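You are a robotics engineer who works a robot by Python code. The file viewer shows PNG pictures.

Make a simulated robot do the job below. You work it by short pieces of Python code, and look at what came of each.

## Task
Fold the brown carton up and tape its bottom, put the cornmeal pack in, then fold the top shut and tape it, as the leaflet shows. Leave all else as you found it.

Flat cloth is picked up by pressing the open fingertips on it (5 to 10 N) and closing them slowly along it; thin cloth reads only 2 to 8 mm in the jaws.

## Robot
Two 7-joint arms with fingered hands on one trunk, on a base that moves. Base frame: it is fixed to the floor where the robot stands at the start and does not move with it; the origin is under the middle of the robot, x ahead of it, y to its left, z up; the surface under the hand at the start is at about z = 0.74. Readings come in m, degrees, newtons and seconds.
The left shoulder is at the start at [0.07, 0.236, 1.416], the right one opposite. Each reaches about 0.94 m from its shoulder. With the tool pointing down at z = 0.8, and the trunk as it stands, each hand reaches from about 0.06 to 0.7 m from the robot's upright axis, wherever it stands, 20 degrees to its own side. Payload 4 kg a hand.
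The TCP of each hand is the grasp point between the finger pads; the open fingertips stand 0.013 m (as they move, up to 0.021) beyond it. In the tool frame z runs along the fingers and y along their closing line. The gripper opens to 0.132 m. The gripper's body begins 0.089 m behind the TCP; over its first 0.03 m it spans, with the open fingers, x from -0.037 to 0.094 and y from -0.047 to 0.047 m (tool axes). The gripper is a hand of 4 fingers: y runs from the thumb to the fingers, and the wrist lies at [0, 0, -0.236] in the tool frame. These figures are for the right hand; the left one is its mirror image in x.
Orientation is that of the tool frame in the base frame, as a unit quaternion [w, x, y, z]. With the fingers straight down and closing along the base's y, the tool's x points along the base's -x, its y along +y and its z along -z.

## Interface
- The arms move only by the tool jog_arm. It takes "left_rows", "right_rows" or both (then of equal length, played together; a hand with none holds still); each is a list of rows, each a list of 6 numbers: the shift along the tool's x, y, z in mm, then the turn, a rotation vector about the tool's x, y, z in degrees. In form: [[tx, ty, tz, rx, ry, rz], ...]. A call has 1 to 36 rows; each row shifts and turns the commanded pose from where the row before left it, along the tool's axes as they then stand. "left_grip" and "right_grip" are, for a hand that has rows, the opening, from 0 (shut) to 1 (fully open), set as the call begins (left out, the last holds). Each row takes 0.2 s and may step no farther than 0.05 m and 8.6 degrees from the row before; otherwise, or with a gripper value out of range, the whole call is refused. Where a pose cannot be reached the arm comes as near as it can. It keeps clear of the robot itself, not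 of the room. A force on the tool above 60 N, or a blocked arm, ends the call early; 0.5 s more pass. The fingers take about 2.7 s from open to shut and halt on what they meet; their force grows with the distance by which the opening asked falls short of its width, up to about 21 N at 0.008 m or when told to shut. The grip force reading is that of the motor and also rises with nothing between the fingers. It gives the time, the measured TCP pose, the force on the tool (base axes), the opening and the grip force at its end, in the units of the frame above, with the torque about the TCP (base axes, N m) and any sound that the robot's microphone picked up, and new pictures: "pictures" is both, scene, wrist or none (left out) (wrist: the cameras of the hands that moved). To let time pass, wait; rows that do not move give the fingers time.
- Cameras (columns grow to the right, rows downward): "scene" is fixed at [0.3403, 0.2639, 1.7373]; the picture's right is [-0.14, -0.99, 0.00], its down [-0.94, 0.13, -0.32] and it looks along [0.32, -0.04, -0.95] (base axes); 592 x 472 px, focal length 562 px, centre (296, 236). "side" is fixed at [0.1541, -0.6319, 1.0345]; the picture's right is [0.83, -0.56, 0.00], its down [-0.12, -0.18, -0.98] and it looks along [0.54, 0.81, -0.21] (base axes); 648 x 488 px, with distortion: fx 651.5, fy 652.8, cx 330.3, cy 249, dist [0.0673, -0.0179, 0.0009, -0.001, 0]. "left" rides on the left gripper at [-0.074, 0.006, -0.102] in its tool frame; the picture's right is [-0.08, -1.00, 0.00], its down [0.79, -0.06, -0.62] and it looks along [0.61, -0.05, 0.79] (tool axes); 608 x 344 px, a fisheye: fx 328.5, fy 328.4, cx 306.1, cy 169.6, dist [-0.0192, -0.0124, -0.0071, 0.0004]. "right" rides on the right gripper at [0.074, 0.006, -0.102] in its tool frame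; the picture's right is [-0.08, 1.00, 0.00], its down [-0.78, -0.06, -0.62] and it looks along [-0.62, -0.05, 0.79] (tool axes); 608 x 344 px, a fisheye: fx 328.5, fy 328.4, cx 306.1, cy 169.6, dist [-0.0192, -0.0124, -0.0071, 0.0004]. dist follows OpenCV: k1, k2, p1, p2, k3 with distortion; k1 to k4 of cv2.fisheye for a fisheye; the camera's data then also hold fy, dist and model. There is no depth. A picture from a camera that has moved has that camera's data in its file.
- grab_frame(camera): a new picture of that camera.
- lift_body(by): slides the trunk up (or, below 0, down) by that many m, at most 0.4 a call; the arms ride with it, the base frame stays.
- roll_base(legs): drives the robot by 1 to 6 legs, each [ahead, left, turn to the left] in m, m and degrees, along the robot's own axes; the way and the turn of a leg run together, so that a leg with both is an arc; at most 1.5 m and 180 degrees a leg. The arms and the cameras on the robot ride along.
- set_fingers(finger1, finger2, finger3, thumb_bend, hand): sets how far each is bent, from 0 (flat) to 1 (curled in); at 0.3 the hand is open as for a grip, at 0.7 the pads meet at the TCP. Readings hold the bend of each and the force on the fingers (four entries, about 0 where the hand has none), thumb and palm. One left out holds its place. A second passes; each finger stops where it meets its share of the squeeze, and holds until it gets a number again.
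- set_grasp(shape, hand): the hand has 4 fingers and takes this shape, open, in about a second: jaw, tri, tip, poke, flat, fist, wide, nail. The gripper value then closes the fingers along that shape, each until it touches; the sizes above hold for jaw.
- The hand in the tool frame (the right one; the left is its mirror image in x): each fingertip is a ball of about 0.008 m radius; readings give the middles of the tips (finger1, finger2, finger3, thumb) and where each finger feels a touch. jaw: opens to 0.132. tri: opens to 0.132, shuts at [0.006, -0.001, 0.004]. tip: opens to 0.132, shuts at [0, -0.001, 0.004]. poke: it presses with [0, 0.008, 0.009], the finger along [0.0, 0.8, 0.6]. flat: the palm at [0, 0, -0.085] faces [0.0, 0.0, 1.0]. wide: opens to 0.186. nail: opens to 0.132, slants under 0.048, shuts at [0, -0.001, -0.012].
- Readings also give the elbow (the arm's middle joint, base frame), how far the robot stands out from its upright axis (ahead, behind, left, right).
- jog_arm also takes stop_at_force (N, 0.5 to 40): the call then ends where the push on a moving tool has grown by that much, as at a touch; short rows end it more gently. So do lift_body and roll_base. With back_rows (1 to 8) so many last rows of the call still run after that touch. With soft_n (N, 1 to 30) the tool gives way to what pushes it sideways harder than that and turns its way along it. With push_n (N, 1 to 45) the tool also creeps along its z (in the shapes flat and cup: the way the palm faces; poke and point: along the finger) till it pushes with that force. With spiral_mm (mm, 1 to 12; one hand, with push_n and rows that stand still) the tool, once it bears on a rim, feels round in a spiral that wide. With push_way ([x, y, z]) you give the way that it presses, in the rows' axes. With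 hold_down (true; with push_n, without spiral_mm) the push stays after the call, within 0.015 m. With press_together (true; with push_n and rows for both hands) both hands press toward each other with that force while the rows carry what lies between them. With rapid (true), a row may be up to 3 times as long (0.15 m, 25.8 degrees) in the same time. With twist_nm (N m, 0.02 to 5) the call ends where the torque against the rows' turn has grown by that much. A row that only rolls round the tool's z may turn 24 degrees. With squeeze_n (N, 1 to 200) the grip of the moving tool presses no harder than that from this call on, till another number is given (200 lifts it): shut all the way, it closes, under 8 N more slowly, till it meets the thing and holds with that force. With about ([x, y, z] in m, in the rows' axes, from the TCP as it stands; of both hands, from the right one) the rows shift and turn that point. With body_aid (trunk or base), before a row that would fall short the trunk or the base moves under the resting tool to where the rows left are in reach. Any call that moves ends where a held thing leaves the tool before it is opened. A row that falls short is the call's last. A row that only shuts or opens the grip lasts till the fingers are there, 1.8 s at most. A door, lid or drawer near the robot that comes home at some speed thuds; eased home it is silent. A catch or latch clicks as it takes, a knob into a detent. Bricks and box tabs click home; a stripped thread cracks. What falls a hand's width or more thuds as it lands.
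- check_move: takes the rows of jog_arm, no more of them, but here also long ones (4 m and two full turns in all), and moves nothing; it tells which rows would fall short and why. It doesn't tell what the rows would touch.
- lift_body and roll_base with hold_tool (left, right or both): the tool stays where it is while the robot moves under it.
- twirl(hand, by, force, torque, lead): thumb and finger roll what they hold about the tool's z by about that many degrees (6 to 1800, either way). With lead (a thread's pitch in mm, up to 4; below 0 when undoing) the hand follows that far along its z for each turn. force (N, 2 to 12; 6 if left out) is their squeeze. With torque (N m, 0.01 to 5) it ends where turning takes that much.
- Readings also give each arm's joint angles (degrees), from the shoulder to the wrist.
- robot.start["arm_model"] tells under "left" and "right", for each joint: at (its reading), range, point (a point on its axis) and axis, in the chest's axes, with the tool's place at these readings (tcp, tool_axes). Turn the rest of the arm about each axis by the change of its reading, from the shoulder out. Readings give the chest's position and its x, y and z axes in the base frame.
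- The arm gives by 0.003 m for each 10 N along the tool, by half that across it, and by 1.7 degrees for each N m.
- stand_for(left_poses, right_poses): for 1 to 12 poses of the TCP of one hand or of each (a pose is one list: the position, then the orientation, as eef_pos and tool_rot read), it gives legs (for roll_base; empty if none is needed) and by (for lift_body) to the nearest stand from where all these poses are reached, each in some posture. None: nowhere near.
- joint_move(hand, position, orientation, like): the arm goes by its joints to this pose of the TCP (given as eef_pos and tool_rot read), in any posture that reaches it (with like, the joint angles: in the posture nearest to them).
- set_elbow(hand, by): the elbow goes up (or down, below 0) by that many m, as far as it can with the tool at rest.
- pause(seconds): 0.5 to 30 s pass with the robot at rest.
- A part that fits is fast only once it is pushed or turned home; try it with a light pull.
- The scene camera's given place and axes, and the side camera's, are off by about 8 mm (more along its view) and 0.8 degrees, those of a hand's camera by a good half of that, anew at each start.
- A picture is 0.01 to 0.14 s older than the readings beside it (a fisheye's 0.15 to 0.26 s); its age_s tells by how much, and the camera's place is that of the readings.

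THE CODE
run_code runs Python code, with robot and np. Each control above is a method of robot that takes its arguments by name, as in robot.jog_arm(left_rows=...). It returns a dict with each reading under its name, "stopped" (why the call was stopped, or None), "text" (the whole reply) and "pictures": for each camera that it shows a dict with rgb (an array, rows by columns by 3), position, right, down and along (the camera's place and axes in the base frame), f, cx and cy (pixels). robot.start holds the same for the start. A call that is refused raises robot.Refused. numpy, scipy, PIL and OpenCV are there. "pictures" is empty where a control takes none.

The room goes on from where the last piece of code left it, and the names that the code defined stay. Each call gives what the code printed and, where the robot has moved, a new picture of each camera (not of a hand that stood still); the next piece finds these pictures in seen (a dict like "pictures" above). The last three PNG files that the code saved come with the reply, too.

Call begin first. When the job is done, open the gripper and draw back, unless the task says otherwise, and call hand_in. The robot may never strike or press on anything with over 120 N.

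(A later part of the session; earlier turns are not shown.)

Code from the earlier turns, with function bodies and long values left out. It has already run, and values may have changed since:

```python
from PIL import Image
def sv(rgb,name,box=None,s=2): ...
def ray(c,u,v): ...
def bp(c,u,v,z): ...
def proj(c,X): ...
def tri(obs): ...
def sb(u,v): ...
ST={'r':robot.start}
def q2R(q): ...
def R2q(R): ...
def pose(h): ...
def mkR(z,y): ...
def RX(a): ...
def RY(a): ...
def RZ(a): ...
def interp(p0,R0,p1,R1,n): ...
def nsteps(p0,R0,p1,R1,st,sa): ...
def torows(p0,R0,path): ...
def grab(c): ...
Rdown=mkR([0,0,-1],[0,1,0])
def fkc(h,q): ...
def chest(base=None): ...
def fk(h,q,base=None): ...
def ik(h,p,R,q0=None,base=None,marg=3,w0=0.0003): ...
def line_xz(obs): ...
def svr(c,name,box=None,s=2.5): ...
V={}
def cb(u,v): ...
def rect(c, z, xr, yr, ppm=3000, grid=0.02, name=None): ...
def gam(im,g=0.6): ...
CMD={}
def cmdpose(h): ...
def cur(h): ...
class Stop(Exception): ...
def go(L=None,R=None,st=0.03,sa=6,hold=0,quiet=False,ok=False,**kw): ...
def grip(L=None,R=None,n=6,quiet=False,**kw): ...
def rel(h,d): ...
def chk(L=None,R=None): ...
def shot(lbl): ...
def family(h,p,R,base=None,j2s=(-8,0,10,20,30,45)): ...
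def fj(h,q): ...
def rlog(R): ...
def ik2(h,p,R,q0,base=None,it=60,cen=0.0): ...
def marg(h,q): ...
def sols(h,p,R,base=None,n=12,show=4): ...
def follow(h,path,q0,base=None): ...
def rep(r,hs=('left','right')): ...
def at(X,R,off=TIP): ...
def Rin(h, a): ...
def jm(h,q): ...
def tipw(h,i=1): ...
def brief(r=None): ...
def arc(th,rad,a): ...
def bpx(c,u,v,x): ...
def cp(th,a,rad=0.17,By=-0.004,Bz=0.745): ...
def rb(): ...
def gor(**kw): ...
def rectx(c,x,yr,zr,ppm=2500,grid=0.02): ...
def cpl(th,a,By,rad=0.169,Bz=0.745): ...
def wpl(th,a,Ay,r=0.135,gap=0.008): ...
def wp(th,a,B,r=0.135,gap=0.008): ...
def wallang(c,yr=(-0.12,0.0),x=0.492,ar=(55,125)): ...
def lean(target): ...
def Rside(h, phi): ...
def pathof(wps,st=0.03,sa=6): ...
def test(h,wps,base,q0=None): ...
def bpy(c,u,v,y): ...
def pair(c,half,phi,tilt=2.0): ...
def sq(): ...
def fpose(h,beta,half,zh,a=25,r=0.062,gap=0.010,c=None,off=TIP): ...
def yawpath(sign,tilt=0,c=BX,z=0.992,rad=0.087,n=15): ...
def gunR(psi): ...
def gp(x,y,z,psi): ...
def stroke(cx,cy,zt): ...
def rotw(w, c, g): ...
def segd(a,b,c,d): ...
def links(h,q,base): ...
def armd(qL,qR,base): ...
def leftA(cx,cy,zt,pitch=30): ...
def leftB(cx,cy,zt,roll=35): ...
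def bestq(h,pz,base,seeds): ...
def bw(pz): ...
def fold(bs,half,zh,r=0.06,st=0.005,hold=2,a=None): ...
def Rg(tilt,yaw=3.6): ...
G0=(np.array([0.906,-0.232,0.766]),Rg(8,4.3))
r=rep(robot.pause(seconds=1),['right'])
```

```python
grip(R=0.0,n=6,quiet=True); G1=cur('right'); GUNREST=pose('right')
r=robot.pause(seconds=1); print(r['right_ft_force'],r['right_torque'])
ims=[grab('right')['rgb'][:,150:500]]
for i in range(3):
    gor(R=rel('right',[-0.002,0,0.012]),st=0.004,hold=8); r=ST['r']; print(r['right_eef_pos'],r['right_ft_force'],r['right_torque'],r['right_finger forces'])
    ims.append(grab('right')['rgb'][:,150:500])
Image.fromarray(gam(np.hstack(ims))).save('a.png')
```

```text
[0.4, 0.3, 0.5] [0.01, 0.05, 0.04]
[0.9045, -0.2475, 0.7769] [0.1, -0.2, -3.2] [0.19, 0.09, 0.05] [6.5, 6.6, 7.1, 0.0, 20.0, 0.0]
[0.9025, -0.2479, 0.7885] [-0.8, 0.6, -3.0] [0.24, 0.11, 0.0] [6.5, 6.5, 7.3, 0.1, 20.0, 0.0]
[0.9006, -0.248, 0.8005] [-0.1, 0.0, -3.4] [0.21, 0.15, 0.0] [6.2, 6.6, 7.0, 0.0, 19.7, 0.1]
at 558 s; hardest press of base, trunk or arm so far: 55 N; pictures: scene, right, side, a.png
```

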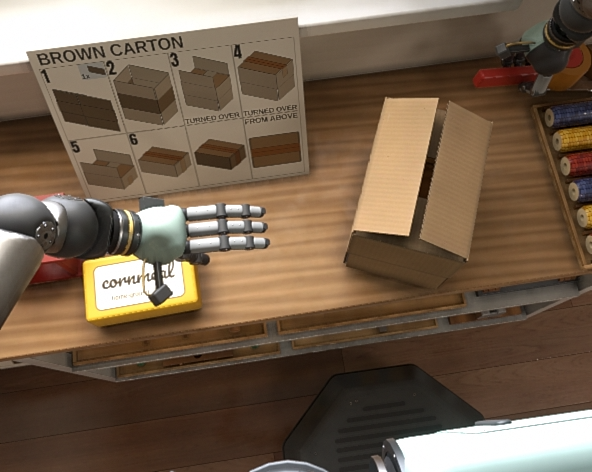

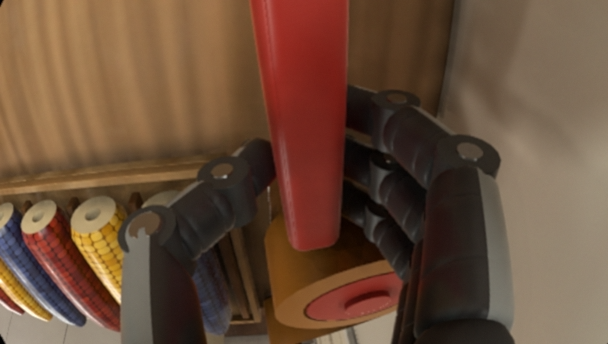

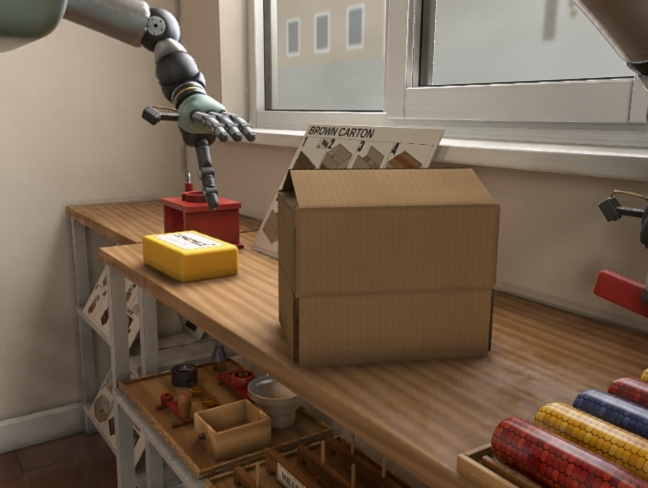

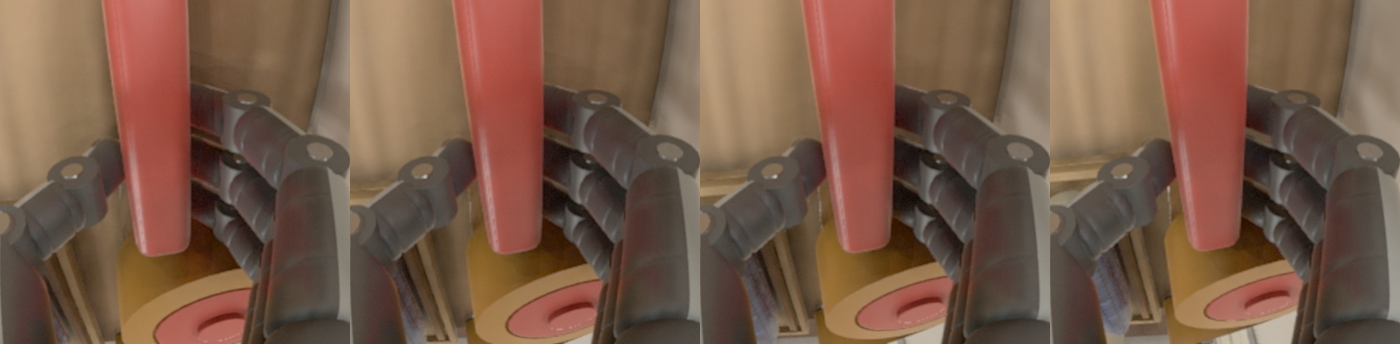

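```python
gor(R=(G1[0]+[0,0,0.003],G1[1]),st=0.004,hold=1)
r=robot.lift_body(by=-0.05,hold_tool='both'); ST['r']=r; CMD.clear(); print(r['stopped'],r['chest position']); rep(r)
p,R=cur('right')
W1=[(p+[-0.008,0.05,0],R),(p+[-0.018,0.12,0],R),(p+[-0.026,0.18,0],RZ(1)@R),(p+[-0.05,0.185,0],RZ(5)@R)]
test('right',[(p,R)]+W1,None); chk(R=W1)
gor(R=W1[:2],st=0.005,stop_at_force=6); rep(ST['r'],['right'])
```

```text
None [0.1811, 0.0455, 1.2268]
L p [0.5995 0.3299 0.9406] z [ 0.   -0.76 -0.65] y [ 0.   -0.65  0.76] F [0.4, 0.1, 0.3] T [0.0, -0.01, -0.01] w 0.1324 ff [0.0, 0.0, 0.1, 0.1, 0.1, 0.0] j [80, 86, -91, 111, -55, 39, 34]
R p [ 0.9076 -0.2485  0.7677] z [ 0.14  0.   -0.99] y [0.99 0.07 0.14] F [0.3, -0.4, -1.3] T [-0.14, 0.07, 0.01] w 0.0176 ff [6.3, 6.9, 7.8, 0.0, 20.8, 0.0] j [83, 14, -122, 31, -57, 21, 112]
right err 0.0001 min [  78.    3. -121.   26.  -69.   -7.  110.] max [ 82.  13. -96.  46. -58.  23. 117.] marg 7
every row is in reach
R p [ 0.8887 -0.1277  0.7668] z [ 0.14  0.01 -0.99] y [0.99 0.08 0.14] F [1.1, -0.6, -0.3] T [-0.17, 0.01, 0.15] w 0.0172 ff [5.7, 7.6, 7.8, 0.0, 20.5, 0.0] j [83, 10, -114, 40, -61, 10, 122]
at 567 s; hardest press of base, trunk or arm so far: 55 N; pictures: scene, right, side
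```

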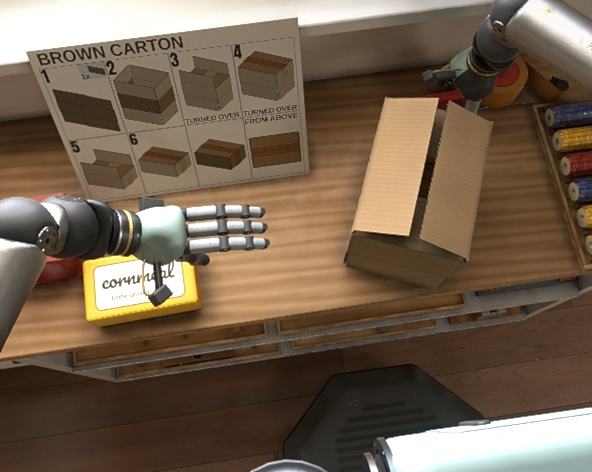

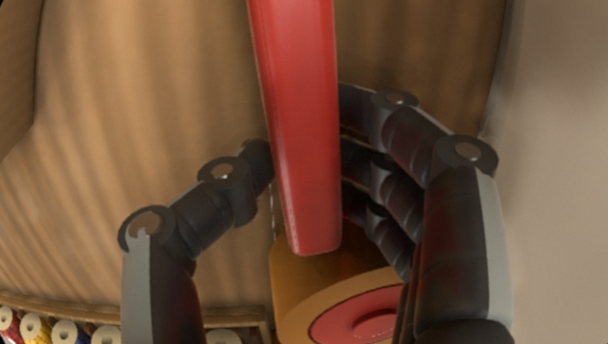

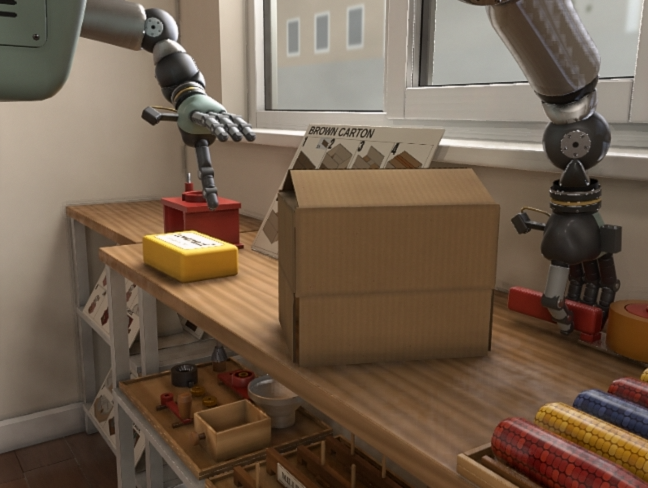

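```python
gor(R=W1[2:],st=0.005,sa=2,stop_at_force=6); rep(ST['r'],['right'])
grip(R=0.4,n=6,quiet=True)
gor(R=[rel('right',[-0.005,0,0.07]),([0.87,-0.13,0.87],Rg(10,5))],st=0.012,hold=2)
V['g5']=grab('right')
Image.fromarray(gam(rect(V['g5'],0.797,(0.80,1.0),(-0.32,-0.04),4000,0.01))).save('a.png')
```

```text
R p [ 0.8572 -0.0618  0.7648] z [ 0.13  0.02 -0.99] y [0.98 0.16 0.13] F [-0.6, -0.2, -1.7] T [-0.12, 0.06, -0.02] w 0.0163 ff [7.2, 6.1, 6.3, 0.0, 19.5, 0.1] j [84, 8, -112, 50, -61, 5, 126]
at 578 s; hardest press of base, trunk or arm so far: 55 N; pictures: scene, right, side, a.png
```

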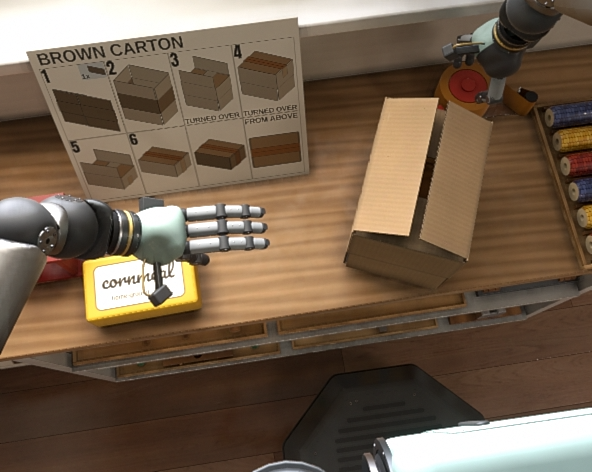

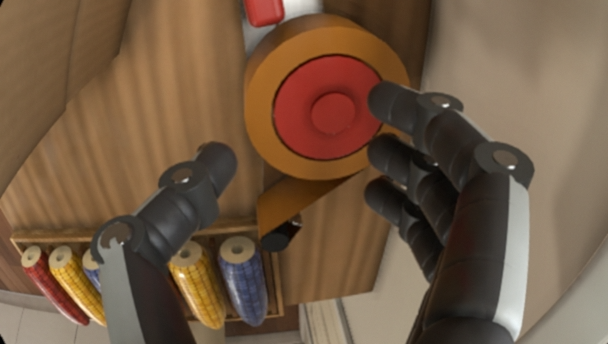

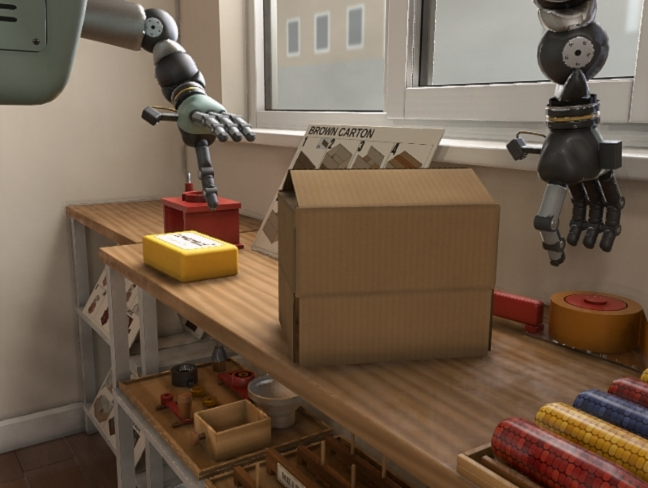

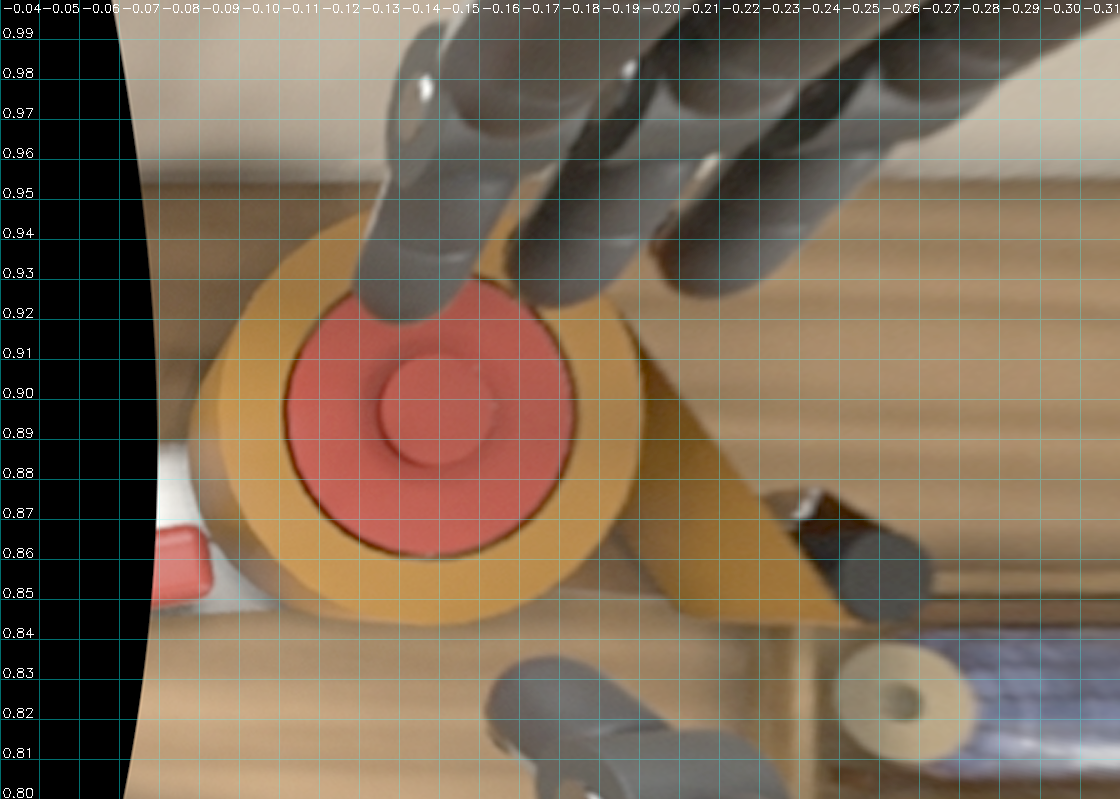

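```python
RG=Rg(3,8.5); PG=np.array([0.896,-0.147,0.774])
test('right',[cur('right'),(PG+[0,0,0.06],RG),(PG,RG)],None)
grip(R=1.0,n=8,quiet=True)
gor(R=(PG+[-0.002,0,0.055],RG),st=0.01,hold=1)
go(R=(PG,RG),st=0.004,stop_at_force=4)
grip(R=0.5,n=8); r=ST['r']; print(r['right_fingertips'],r.get('right_touch'))
gor(R=rel('right',[-0.004,0,0.03]),st=0.005,hold=6); rep(ST['r'],['right']);
```

```text
right err 0.0002 min [  84.   -1. -140.   24.  -70.    6.  112.] max [  95.   20. -109.   62.  -55.   39.  129.] marg 3
R p [ 0.8962 -0.1478  0.7708] z [ 0.05  0.01 -1.  ] y [0.99 0.15 0.05] F [0.2, -0.6, 0.2] T [0.02, 0.0, 0.04] w 0.1321 ff [0.0, 0.1, 0.0, 0.0, 0.0, 0.0] j [82, -2, -136, 18, -59, 38, 117]
R p [ 0.896  -0.1474  0.7708] z [ 0.05  0.01 -1.  ] y [0.99 0.15 0.05] F [-1.1, 0.3, -1.1] T [-0.01, 0.03, 0.02] w 0.096 ff [7.5, 6.2, 7.4, 0.0, 22.1, 0.0] j [82, -2, -136, 18, -59, 38, 117]
[[0.0234, 0.0528, 0.005], [0.0002, 0.0584, 0.0065], [-0.0229, 0.0523, 0.0047], [0.0001, -0.059, 0.005]] [[0.0214, 0.0484, 0.0052], [-0.0001, 0.0528, 0.0057], [-0.0218, 0.0482, 0.005], [-0.0002, -0.0533, 0.0041]]
R p [ 0.8917 -0.1457  0.8031] z [ 0.05  0.01 -1.  ] y [0.99 0.15 0.05] F [-0.4, -0.2, -4.1] T [-0.03, 0.01, -0.02] w 0.0956 ff [7.8, 6.4, 7.8, 0.0, 21.5, 0.1] j [86, 3, -122, 27, -67, 25, 112]
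at 592 s; hardest press of base, trunk or arm so far: 55 N; pictures: scene, right, side
```

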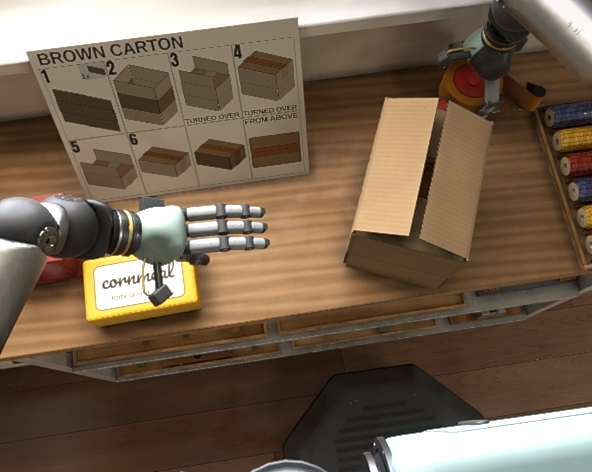

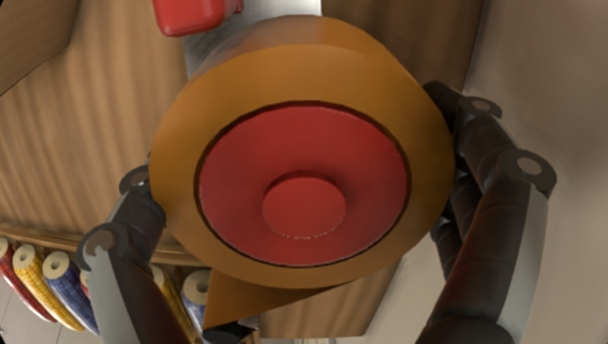

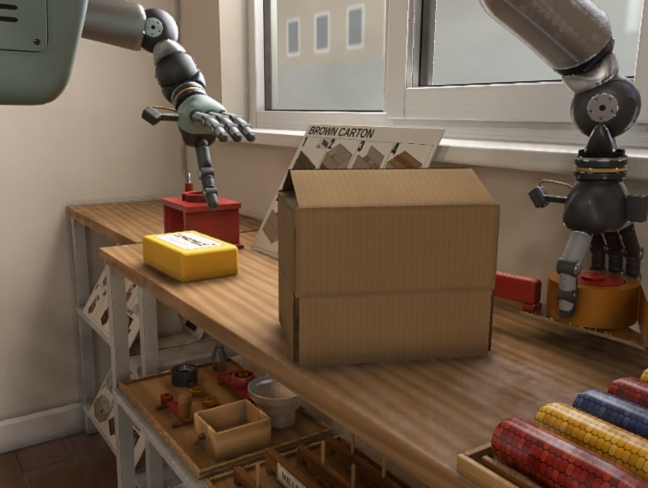

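```python
def Rc(a): return RZ(a)@RG
W2=[([0.875,-0.16,0.85],Rc(0)),([0.86,-0.30,0.85],Rc(5)),([0.80,-0.33,0.85],Rc(45)),([0.74,-0.28,0.85],Rc(81.5))]
test('right',[cur('right')]+W2,None)
gor(R=W2[:1],st=0.01); gor(R=W2[1:],st=0.012,sa=4,hold=1); rep(ST['r'],['right'])
r=robot.lift_body(by=0.12,hold_tool='right'); ST['r']=r; CMD.clear(); print(r['stopped'])
r=robot.roll_base(legs=[[-0.13,0,0]]); ST['r']=r; CMD.clear(); rep(r); print(r['robot x, y, heading'],r['chest position'])
```

```text
right err 0.0001 min [  86.    2. -125.   26.  -73.    8.   40.] max [  98.   47. -112.   87.  -66.   28.  114.] marg 6
R p [ 0.739  -0.2793  0.8497] z [ 0.    0.05 -1.  ] y [0.01 1.   0.05] F [-0.4, 0.3, -4.3] T [0.02, -0.04, -0.01] w 0.0951 ff [8.1, 6.0, 8.1, 0.0, 21.2, 0.0] j [104, 46, -124, 90, -64, 12, 44]
None
L p [0.4696 0.33   1.0602] z [ 0.   -0.76 -0.65] y [ 0.   -0.65  0.76] F [0.7, 0.5, -0.1] T [0.01, -0.02, -0.01] w 0.1324 ff [0.0, 0.0, 0.1, 0.0, 0.0, 0.1] j [80, 86, -90, 111, -55, 40, 34]
R p [ 0.6104 -0.2785  0.8502] z [ 0.    0.05 -1.  ] y [0.   1.   0.05] F [0.6, -0.3, -4.4] T [0.01, -0.04, 0.02] w 0.0951 ff [8.0, 6.1, 8.2, 0.0, 21.2, 0.0] j [91, 40, -128, 80, -51, 9, 42]
[0.0434, 0.044, -0.1] [0.0504, 0.0455, 1.3406]
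at 606 s; hardest press of base, trunk or arm so far: 55 N; pictures: scene, right, left, side
```

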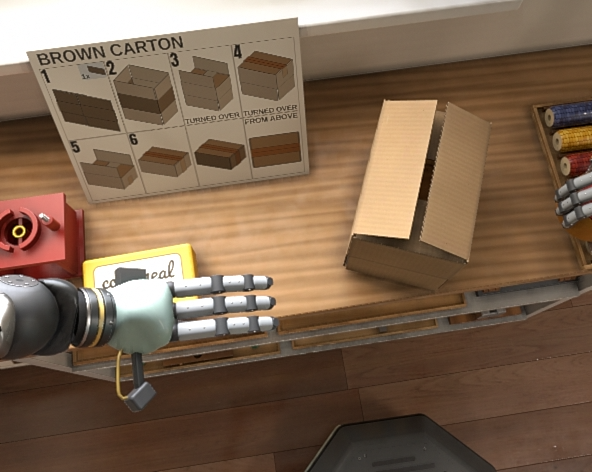

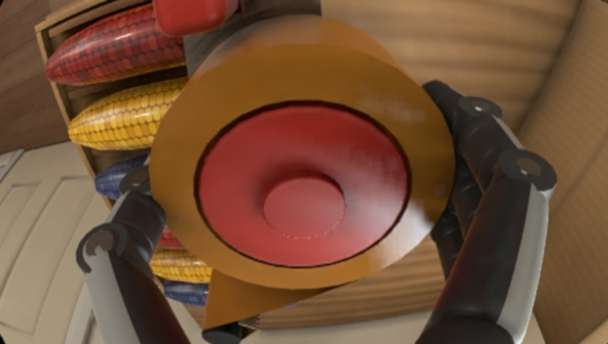

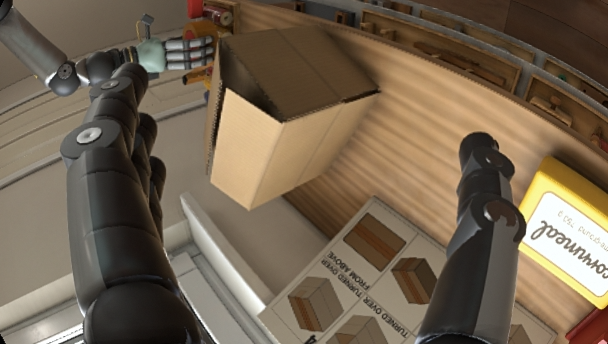

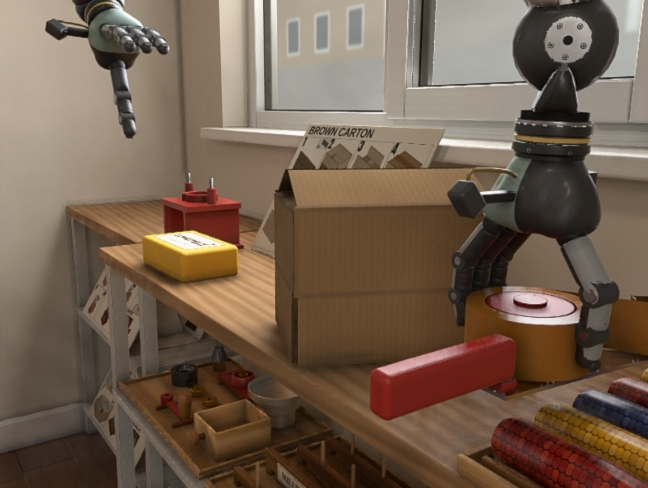

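```python
gor(R=[([0.565,-0.24,0.85],Rc(81.5)),([0.565,-0.183,0.83],Rc(81.5)),([0.565,-0.183,0.785],Rc(81.5))],st=0.012)
r=go(R=([0.565,-0.183,0.768],Rc(81.5)),st=0.002,stop_at_force=4,ok=True)
PARK=pose('right')
grip(R=1.0,n=8)
gor(R=[rel('right',[0,0,0.07]),([0.46,-0.205,0.86],Rdown)],st=0.012,hold=2); rep(ST['r'],['right'])
V['g6']=grab('right')
Image.fromarray(gam(rect(V['g6'],0.787,(0.38,0.72),(-0.28,-0.10),3500,0.01))).save('a.png')
```

```text
R p [ 0.5647 -0.1828  0.7733] z [-0.    0.05 -1.  ] y [0.   1.   0.05] F [0.2, 0.3, -1.9] T [-0.04, 0.02, 0.01] w 0.095 ff [8.2, 6.3, 8.5, 0.0, 21.7, 0.0] j [78, 33, -121, 82, -49, -3, 50]
  > stopped in row 9 (right hand): the force on the tool changed by as much as was asked; the commanded pose now lies on the row's line, as far along as the tool got
R p [ 0.5647 -0.1821  0.772 ] z [-0.    0.05 -1.  ] y [0.   1.   0.05] F [-0.2, 0.7, 0.1] T [-0.01, -0.03, -0.05] w 0.1312 ff [0.0, 0.0, 0.1, 0.0, 0.0, 0.1] j [78, 33, -121, 82, -49, -3, 50]
R p [ 0.4592 -0.2043  0.8628] z [-0.  0. -1.] y [0.01 1.   0.  ] F [-0.8, 0.2, 0.4] T [0.03, -0.01, -0.01] w 0.1312 ff [0.0, 0.1, 0.1, 0.0, 0.0, 0.1] j [88, 48, -121, 114, -60, -14, 63]
at 619 s; hardest press of base, trunk or arm so far: 55 N; pictures: scene, right, side, a.png
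```

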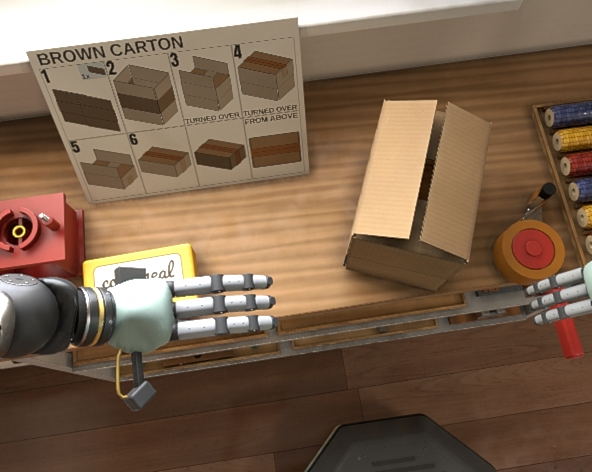

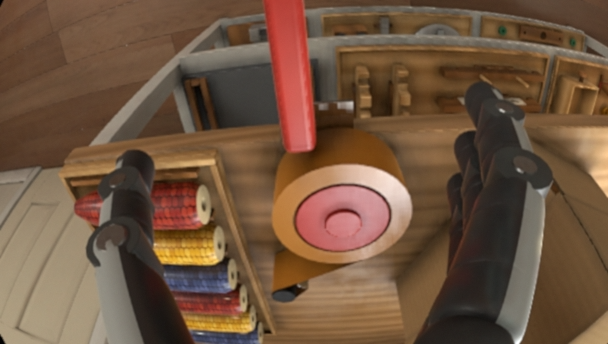

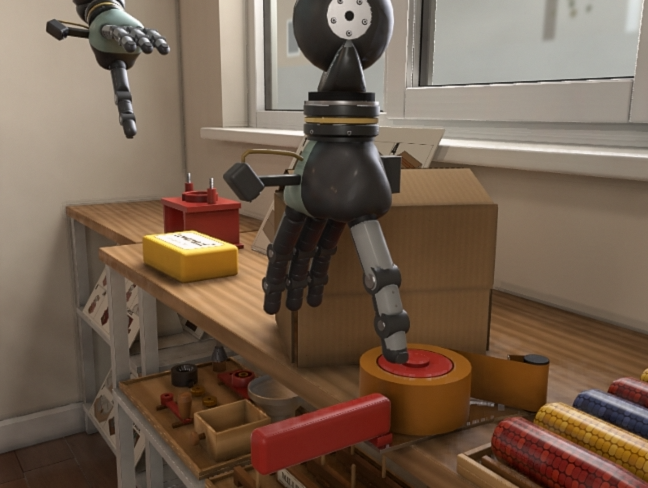

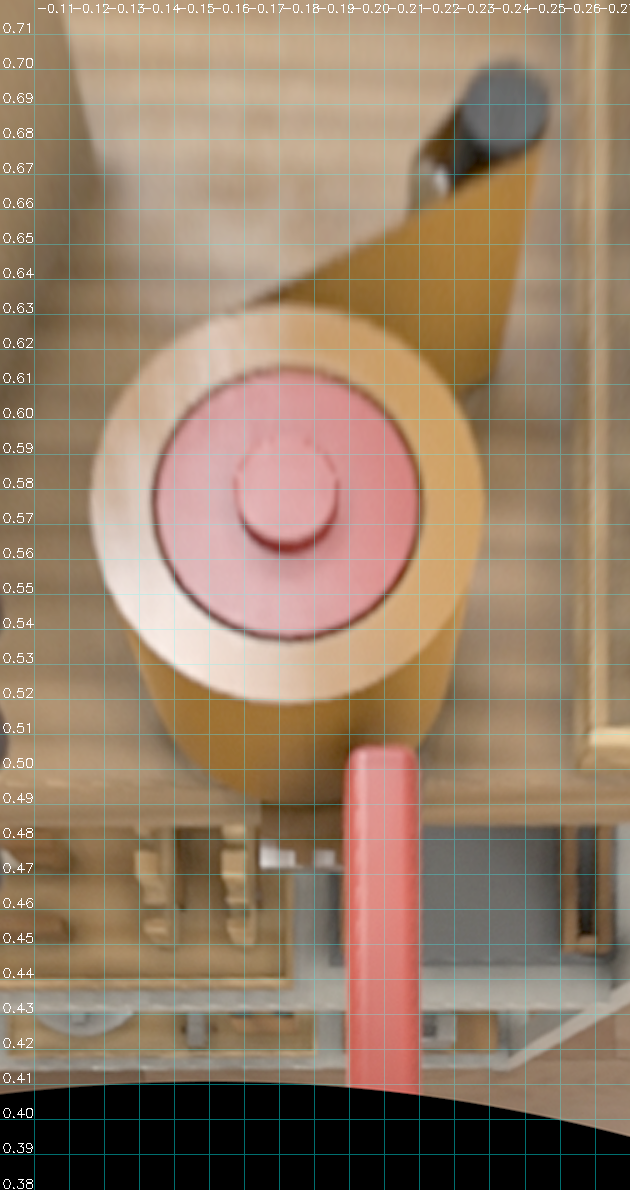

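```python
test('right',[cur('right'),([0.46,-0.2095,0.70],Rdown)],None)
gor(R=([0.46,-0.2095,0.80],Rdown),st=0.015)
go(R=([0.46,-0.2095,0.712],Rdown),st=0.008,stop_at_force=3,quiet=True)
for z in np.arange(0.710,0.690,-0.0015):
    r=gor(R=([0.46,-0.2095,z],Rdown),st=0.002,hold=2); print(round(z,4),r['right_eef_pos'],r['right_ft_force'],r['right_finger forces'])
    if r['right_finger forces'][5]>0.5 or r['right_ft_force'][2]>2: break
svr(grab('side'),'a.png',(200,250,560,488),3.5)
```

```text
right err 0.0000 min [  56.   42. -117.   88.  -62.  -23.   40.] max [  84.   48. -104.  113.  -51.  -15.   62.] marg 19
0.71 [0.4598, -0.2114, 0.7117] [0.3, -0.9, 0.3] [0.1, 0.1, 0.1, 0.0, 0.0, 0.0]
0.7085 [0.4608, -0.2092, 0.7099] [-0.4, 0.5, 0.6] [0.0, 0.0, 0.0, 0.0, 0.0, 0.1]
0.707 [0.4596, -0.2098, 0.7081] [-0.4, 1.1, -0.3] [0.0, 0.0, 0.0, 0.0, 0.1, 0.1]
0.7055 [0.4594, -0.2094, 0.7057] [-0.7, 0.2, 0.5] [0.0, 0.2, 0.1, 0.0, 0.0, 0.1]
0.704 [0.4595, -0.2108, 0.7039] [-0.2, 0.1, -0.2] [0.0, 0.1, 0.1, 0.0, 0.0, 0.1]
0.7025 [0.4597, -0.2088, 0.7038] [0.8, -0.4, 0.2] [0.0, 0.1, 0.0, 0.1, 0.1, 0.0]
0.701 [0.4603, -0.21, 0.7022] [-0.6, -1.6, -0.3] [0.1, 0.0, 0.1, 0.1, 0.0, 0.0]
0.6995 [0.4599, -0.2101, 0.7] [-0.1, -0.4, 0.1] [0.0, 0.0, 0.0, 0.0, 0.0, 0.0]
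0.698 [0.4601, -0.2096, 0.699] [0.3, -0.2, 0.8] [0.0, 0.0, 0.0, 0.0, 0.1, 0.0]
0.6965 [0.4595, -0.21, 0.6986] [-0.1, 1.0, 0.9] [0.1, 0.0, 0.1, 0.1, 0.0, 0.0]
0.695 [0.4592, -0.2101, 0.6948] [0.9, 0.3, 1.9] [0.0, 0.0, 0.0, 0.0, 0.0, 2.2]
at 633 s; hardest press of base, trunk or arm so far: 55 N; pictures: scene, right, side, a.png
```

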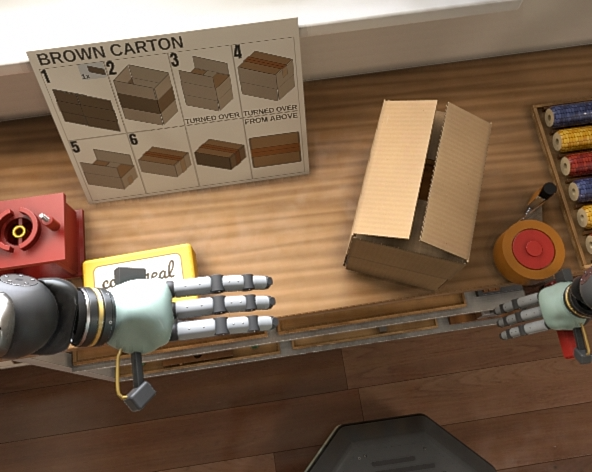

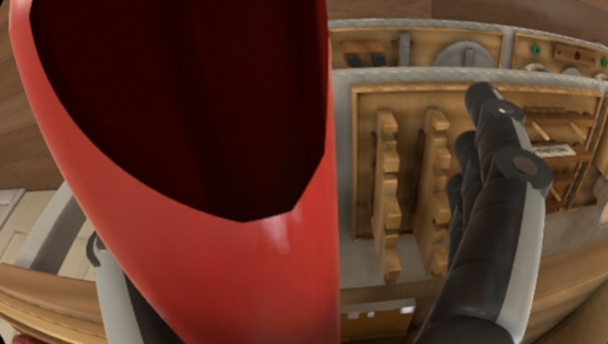

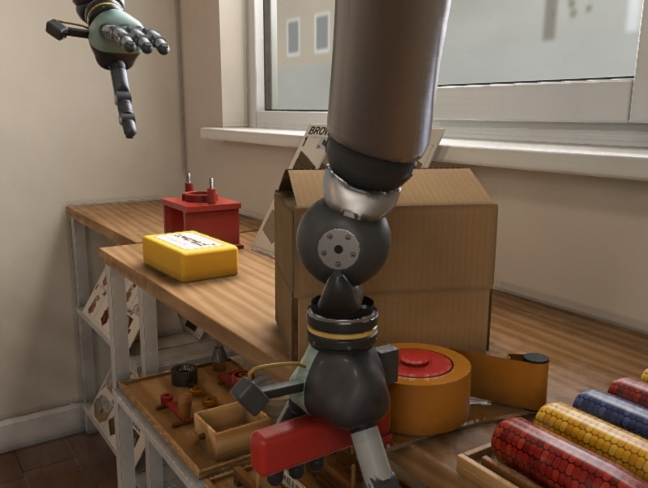

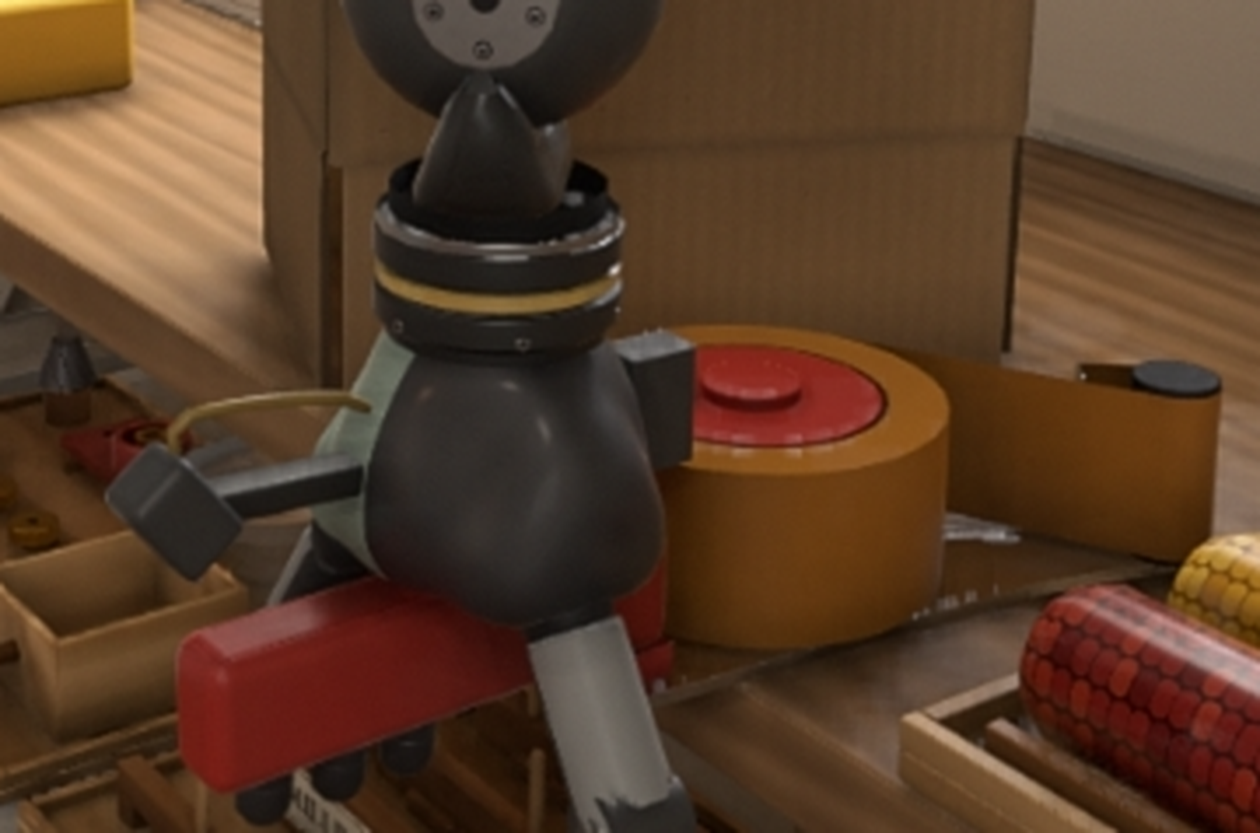

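```python
def fst(h='right'):
    r=ST['r']; print('bend',r[h+'_bend'],'ff',r[h+'_finger forces'],'F',r[h+'_ft_force'],'T',r[h+'_torque'],'touch',r.get(h+'_touch'),'tips',np.round(r[h+'_fingertips'],3).tolist())
gor(R=([0.46,-0.205,0.6965],Rdown),st=0.002,hold=1)
ST['r']=robot.set_fingers(thumb_bend=1,hand='right'); ST['r']=robot.pause(seconds=2); fst()
ST['r']=robot.set_fingers(finger1=1,finger3=1,finger2=0.5,hand='right'); fst()
for i in range(3): ST['r']=robot.pause(seconds=1.5); fst()
svr(grab('side'),'a.png',(200,250,560,488),3.5)
```

```text
bend [0.3, 0.3, 0.3, 1.0] ff [0.0, 0.0, 0.1, 0.0, 0.1, 0.8] F [0.0, -1.3, 1.0] T [0.0, -0.01, 0.0] touch None tips [[0.023, 0.073, 0.005], [0.0, 0.074, 0.005], [-0.024, 0.074, 0.005], [-0.0, 0.024, -0.04]]
bend [0.54, 0.43, 0.54, 1.0] ff [0.1, 0.0, 0.1, 0.0, 1.4, 1.2] F [-0.1, -1.0, 0.7] T [0.02, 0.0, 0.02] touch [None, None, None, [0.0, -0.0154, -0.057]] tips [[0.023, 0.033, 0.01], [0.0, 0.052, 0.008], [-0.023, 0.032, 0.01], [-0.001, 0.026, -0.038]]
bend [0.84, 0.5, 0.85, 1.0] ff [0.0, 0.1, 0.6, 0.1, 0.0, 0.8] F [-0.2, -0.5, 0.6] T [-0.02, -0.03, 0.01] touch [None, None, [-0.032, 0.0275, -0.0454], None] tips [[0.023, -0.018, -0.011], [0.0, 0.04, 0.005], [-0.023, -0.021, -0.014], [0.0, 0.027, -0.038]]
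bend [0.93, 0.5, 0.89, 1.0] ff [0.0, 0.0, 0.6, 0.1, 0.0, 0.7] F [-1.3, 1.2, 0.3] T [0.01, -0.01, 0.02] touch [None, None, [-0.0323, 0.0259, -0.0464], None] tips [[0.022, -0.023, -0.029], [0.0, 0.04, 0.005], [-0.023, -0.024, -0.018], [-0.0, 0.026, -0.04]]
bend [1.0, 0.5, 0.89, 1.0] ff [0.0, 0.0, 0.6, 0.0, 0.2, 0.9] F [-0.1, -0.3, 0.5] T [0.01, -0.04, 0.02] touch [None, None, [-0.0318, 0.0265, -0.0462], [0.0003, -0.0153, -0.0558]] tips [[0.024, -0.022, -0.044], [0.0, 0.04, 0.005], [-0.023, -0.024, -0.018], [-0.0, 0.027, -0.039]]
at 643 s; hardest press of base, trunk or arm so far: 55 N; pictures: scene, right, side, a.png
```

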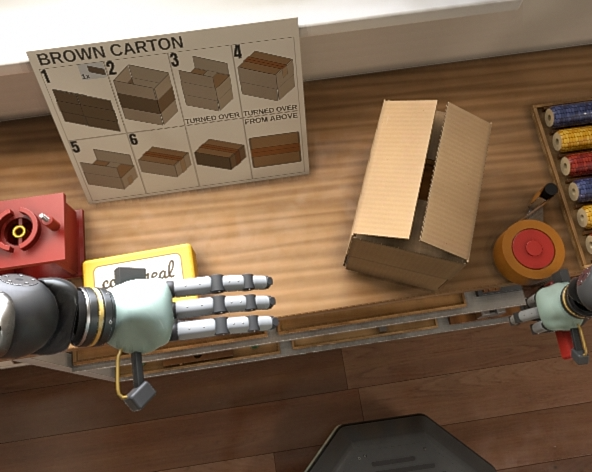

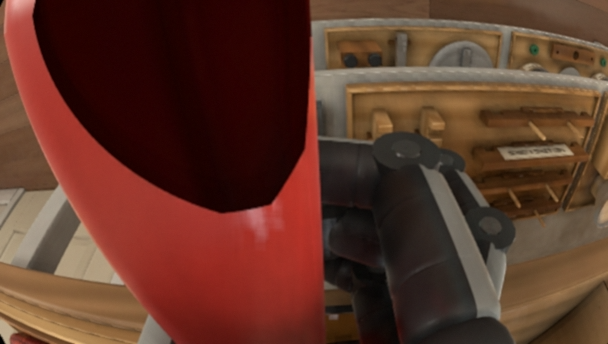

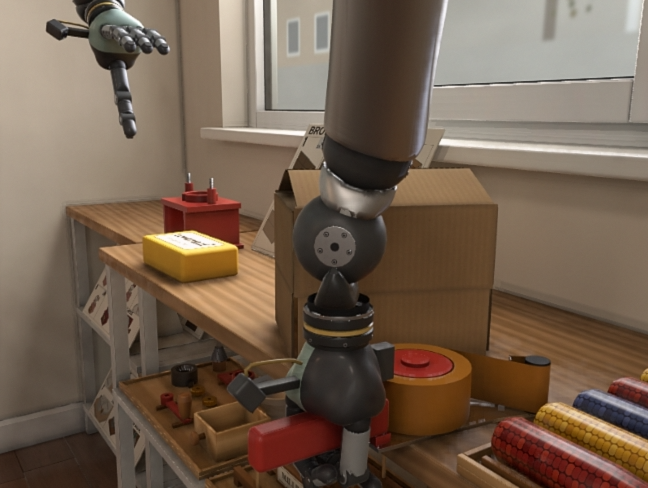

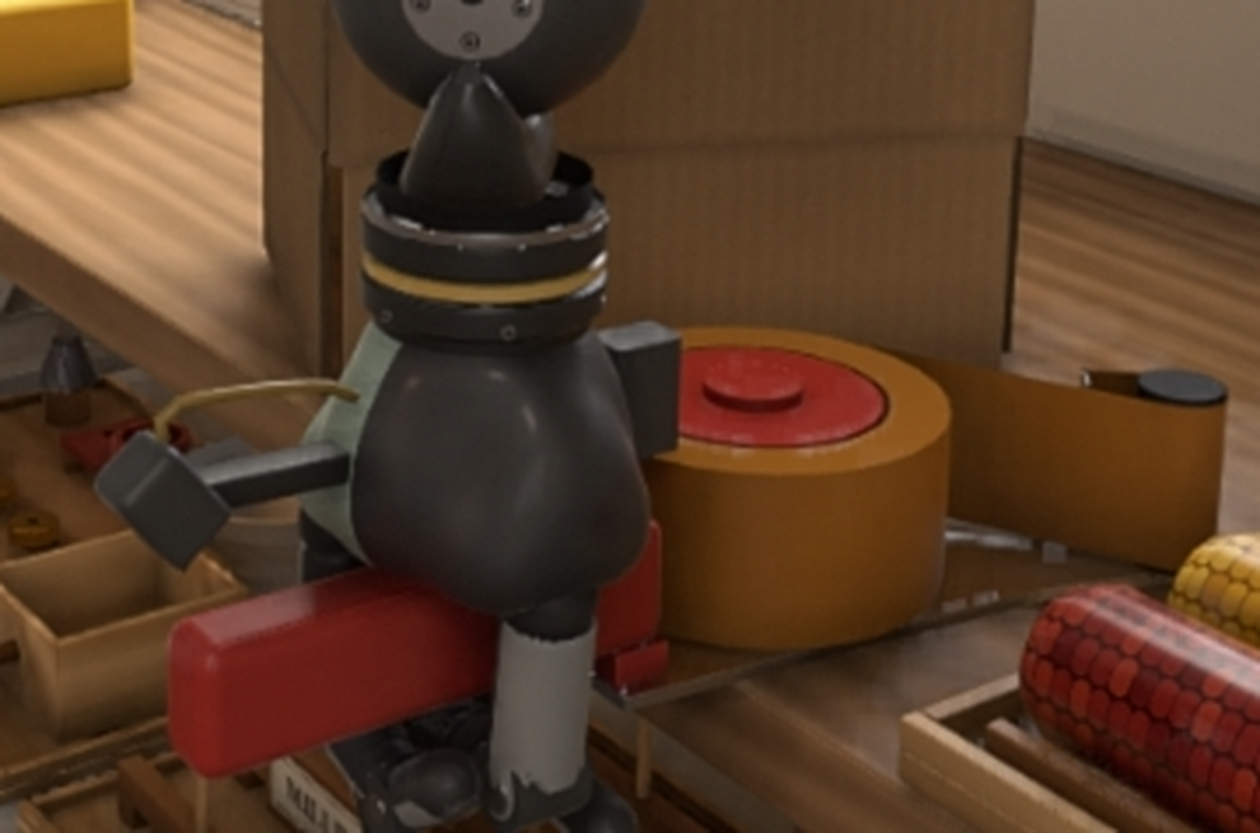

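```python
gor(R=([0.455,-0.208,0.698],Rdown),st=0.002,hold=2); fst()
ST['r']=robot.set_fingers(finger3=1,hand='right'); ST['r']=robot.pause(seconds=2.5); fst()
gor(R=([0.455,-0.208,0.6965],Rdown),st=0.002,hold=1)
r=robot.set_grasp(shape='fist',hand='right'); rep(r,['right']); fst()
for i in range(2): ST['r']=robot.pause(seconds=1.5); fst()
svr(grab('side'),'a.png',(200,250,560,488),3.5)
```

```text
(held-thing stop)
bend [1.0, 0.5, 0.89, 1.0] ff [0.0, 0.1, 0.1, 0.1, 0.0, 0.1] F [-0.2, 0.2, -0.4] T [0.02, -0.01, 0.01] touch None tips [[0.024, -0.022, -0.044], [0.0, 0.04, 0.005], [-0.024, -0.025, -0.019], [0.001, 0.026, -0.04]]
bend [1.0, 0.5, 1.0, 1.0] ff [0.1, 0.1, 0.1, 0.1, 0.1, 0.1] F [0.4, 0.0, 0.2] T [0.03, -0.04, -0.01] touch None tips [[0.024, -0.022, -0.044], [0.0, 0.04, 0.005], [-0.022, -0.022, -0.044], [-0.001, 0.025, -0.041]]
R p [ 0.4563 -0.2067  0.7004] z [ 0.02  0.01 -1.  ] y [-0.    1.    0.01] F [0.9, 3.6, 6.0] T [0.47, -0.57, 0.27] w 0.0001 ff [91.6, 0.0, 102.9, 0.0, 0.3, 193.0] j [68, 39, -124, 91, -40, -18, 49]
bend [1.0, 0.72, 1.0, 0.38] ff [91.6, 0.0, 102.9, 0.0, 0.3, 193.0] F [0.9, 3.6, 6.0] T [0.47, -0.57, 0.27] touch [[0.0233, -0.0232, -0.0641], None, [-0.0227, -0.0221, -0.0644], [0.0001, -0.023, -0.0643]] tips [[0.024, -0.033, -0.085], [0.0, 0.0, 0.008], [-0.023, -0.033, -0.086], [-0.001, -0.008, 0.001]]
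bend [1.0, 0.73, 1.0, 0.38] ff [106.9, 0.0, 111.3, 0.0, 0.1, 230.6] F [0.5, 3.8, 6.0] T [0.45, -0.55, 0.22] touch [[0.0234, -0.023, -0.0653], None, [-0.0228, -0.0215, -0.0656], None] tips [[0.023, -0.029, -0.085], [0.001, -0.003, 0.007], [-0.023, -0.03, -0.087], [0.001, -0.011, -0.001]]
bend [1.0, 0.73, 1.0, 0.38] ff [107.0, 0.0, 111.3, 0.0, 0.0, 230.6] F [-0.2, 2.8, 6.9] T [0.47, -0.61, 0.22] touch [[0.0228, -0.0228, -0.0647], None, [-0.0232, -0.0232, -0.0649], None] tips [[0.023, -0.029, -0.085], [0.001, -0.003, 0.007], [-0.023, -0.03, -0.087], [0.001, -0.011, -0.001]]
at 655 s; hardest press of base, trunk or arm so far: 55 N; pictures: scene, right, side, a.png
```

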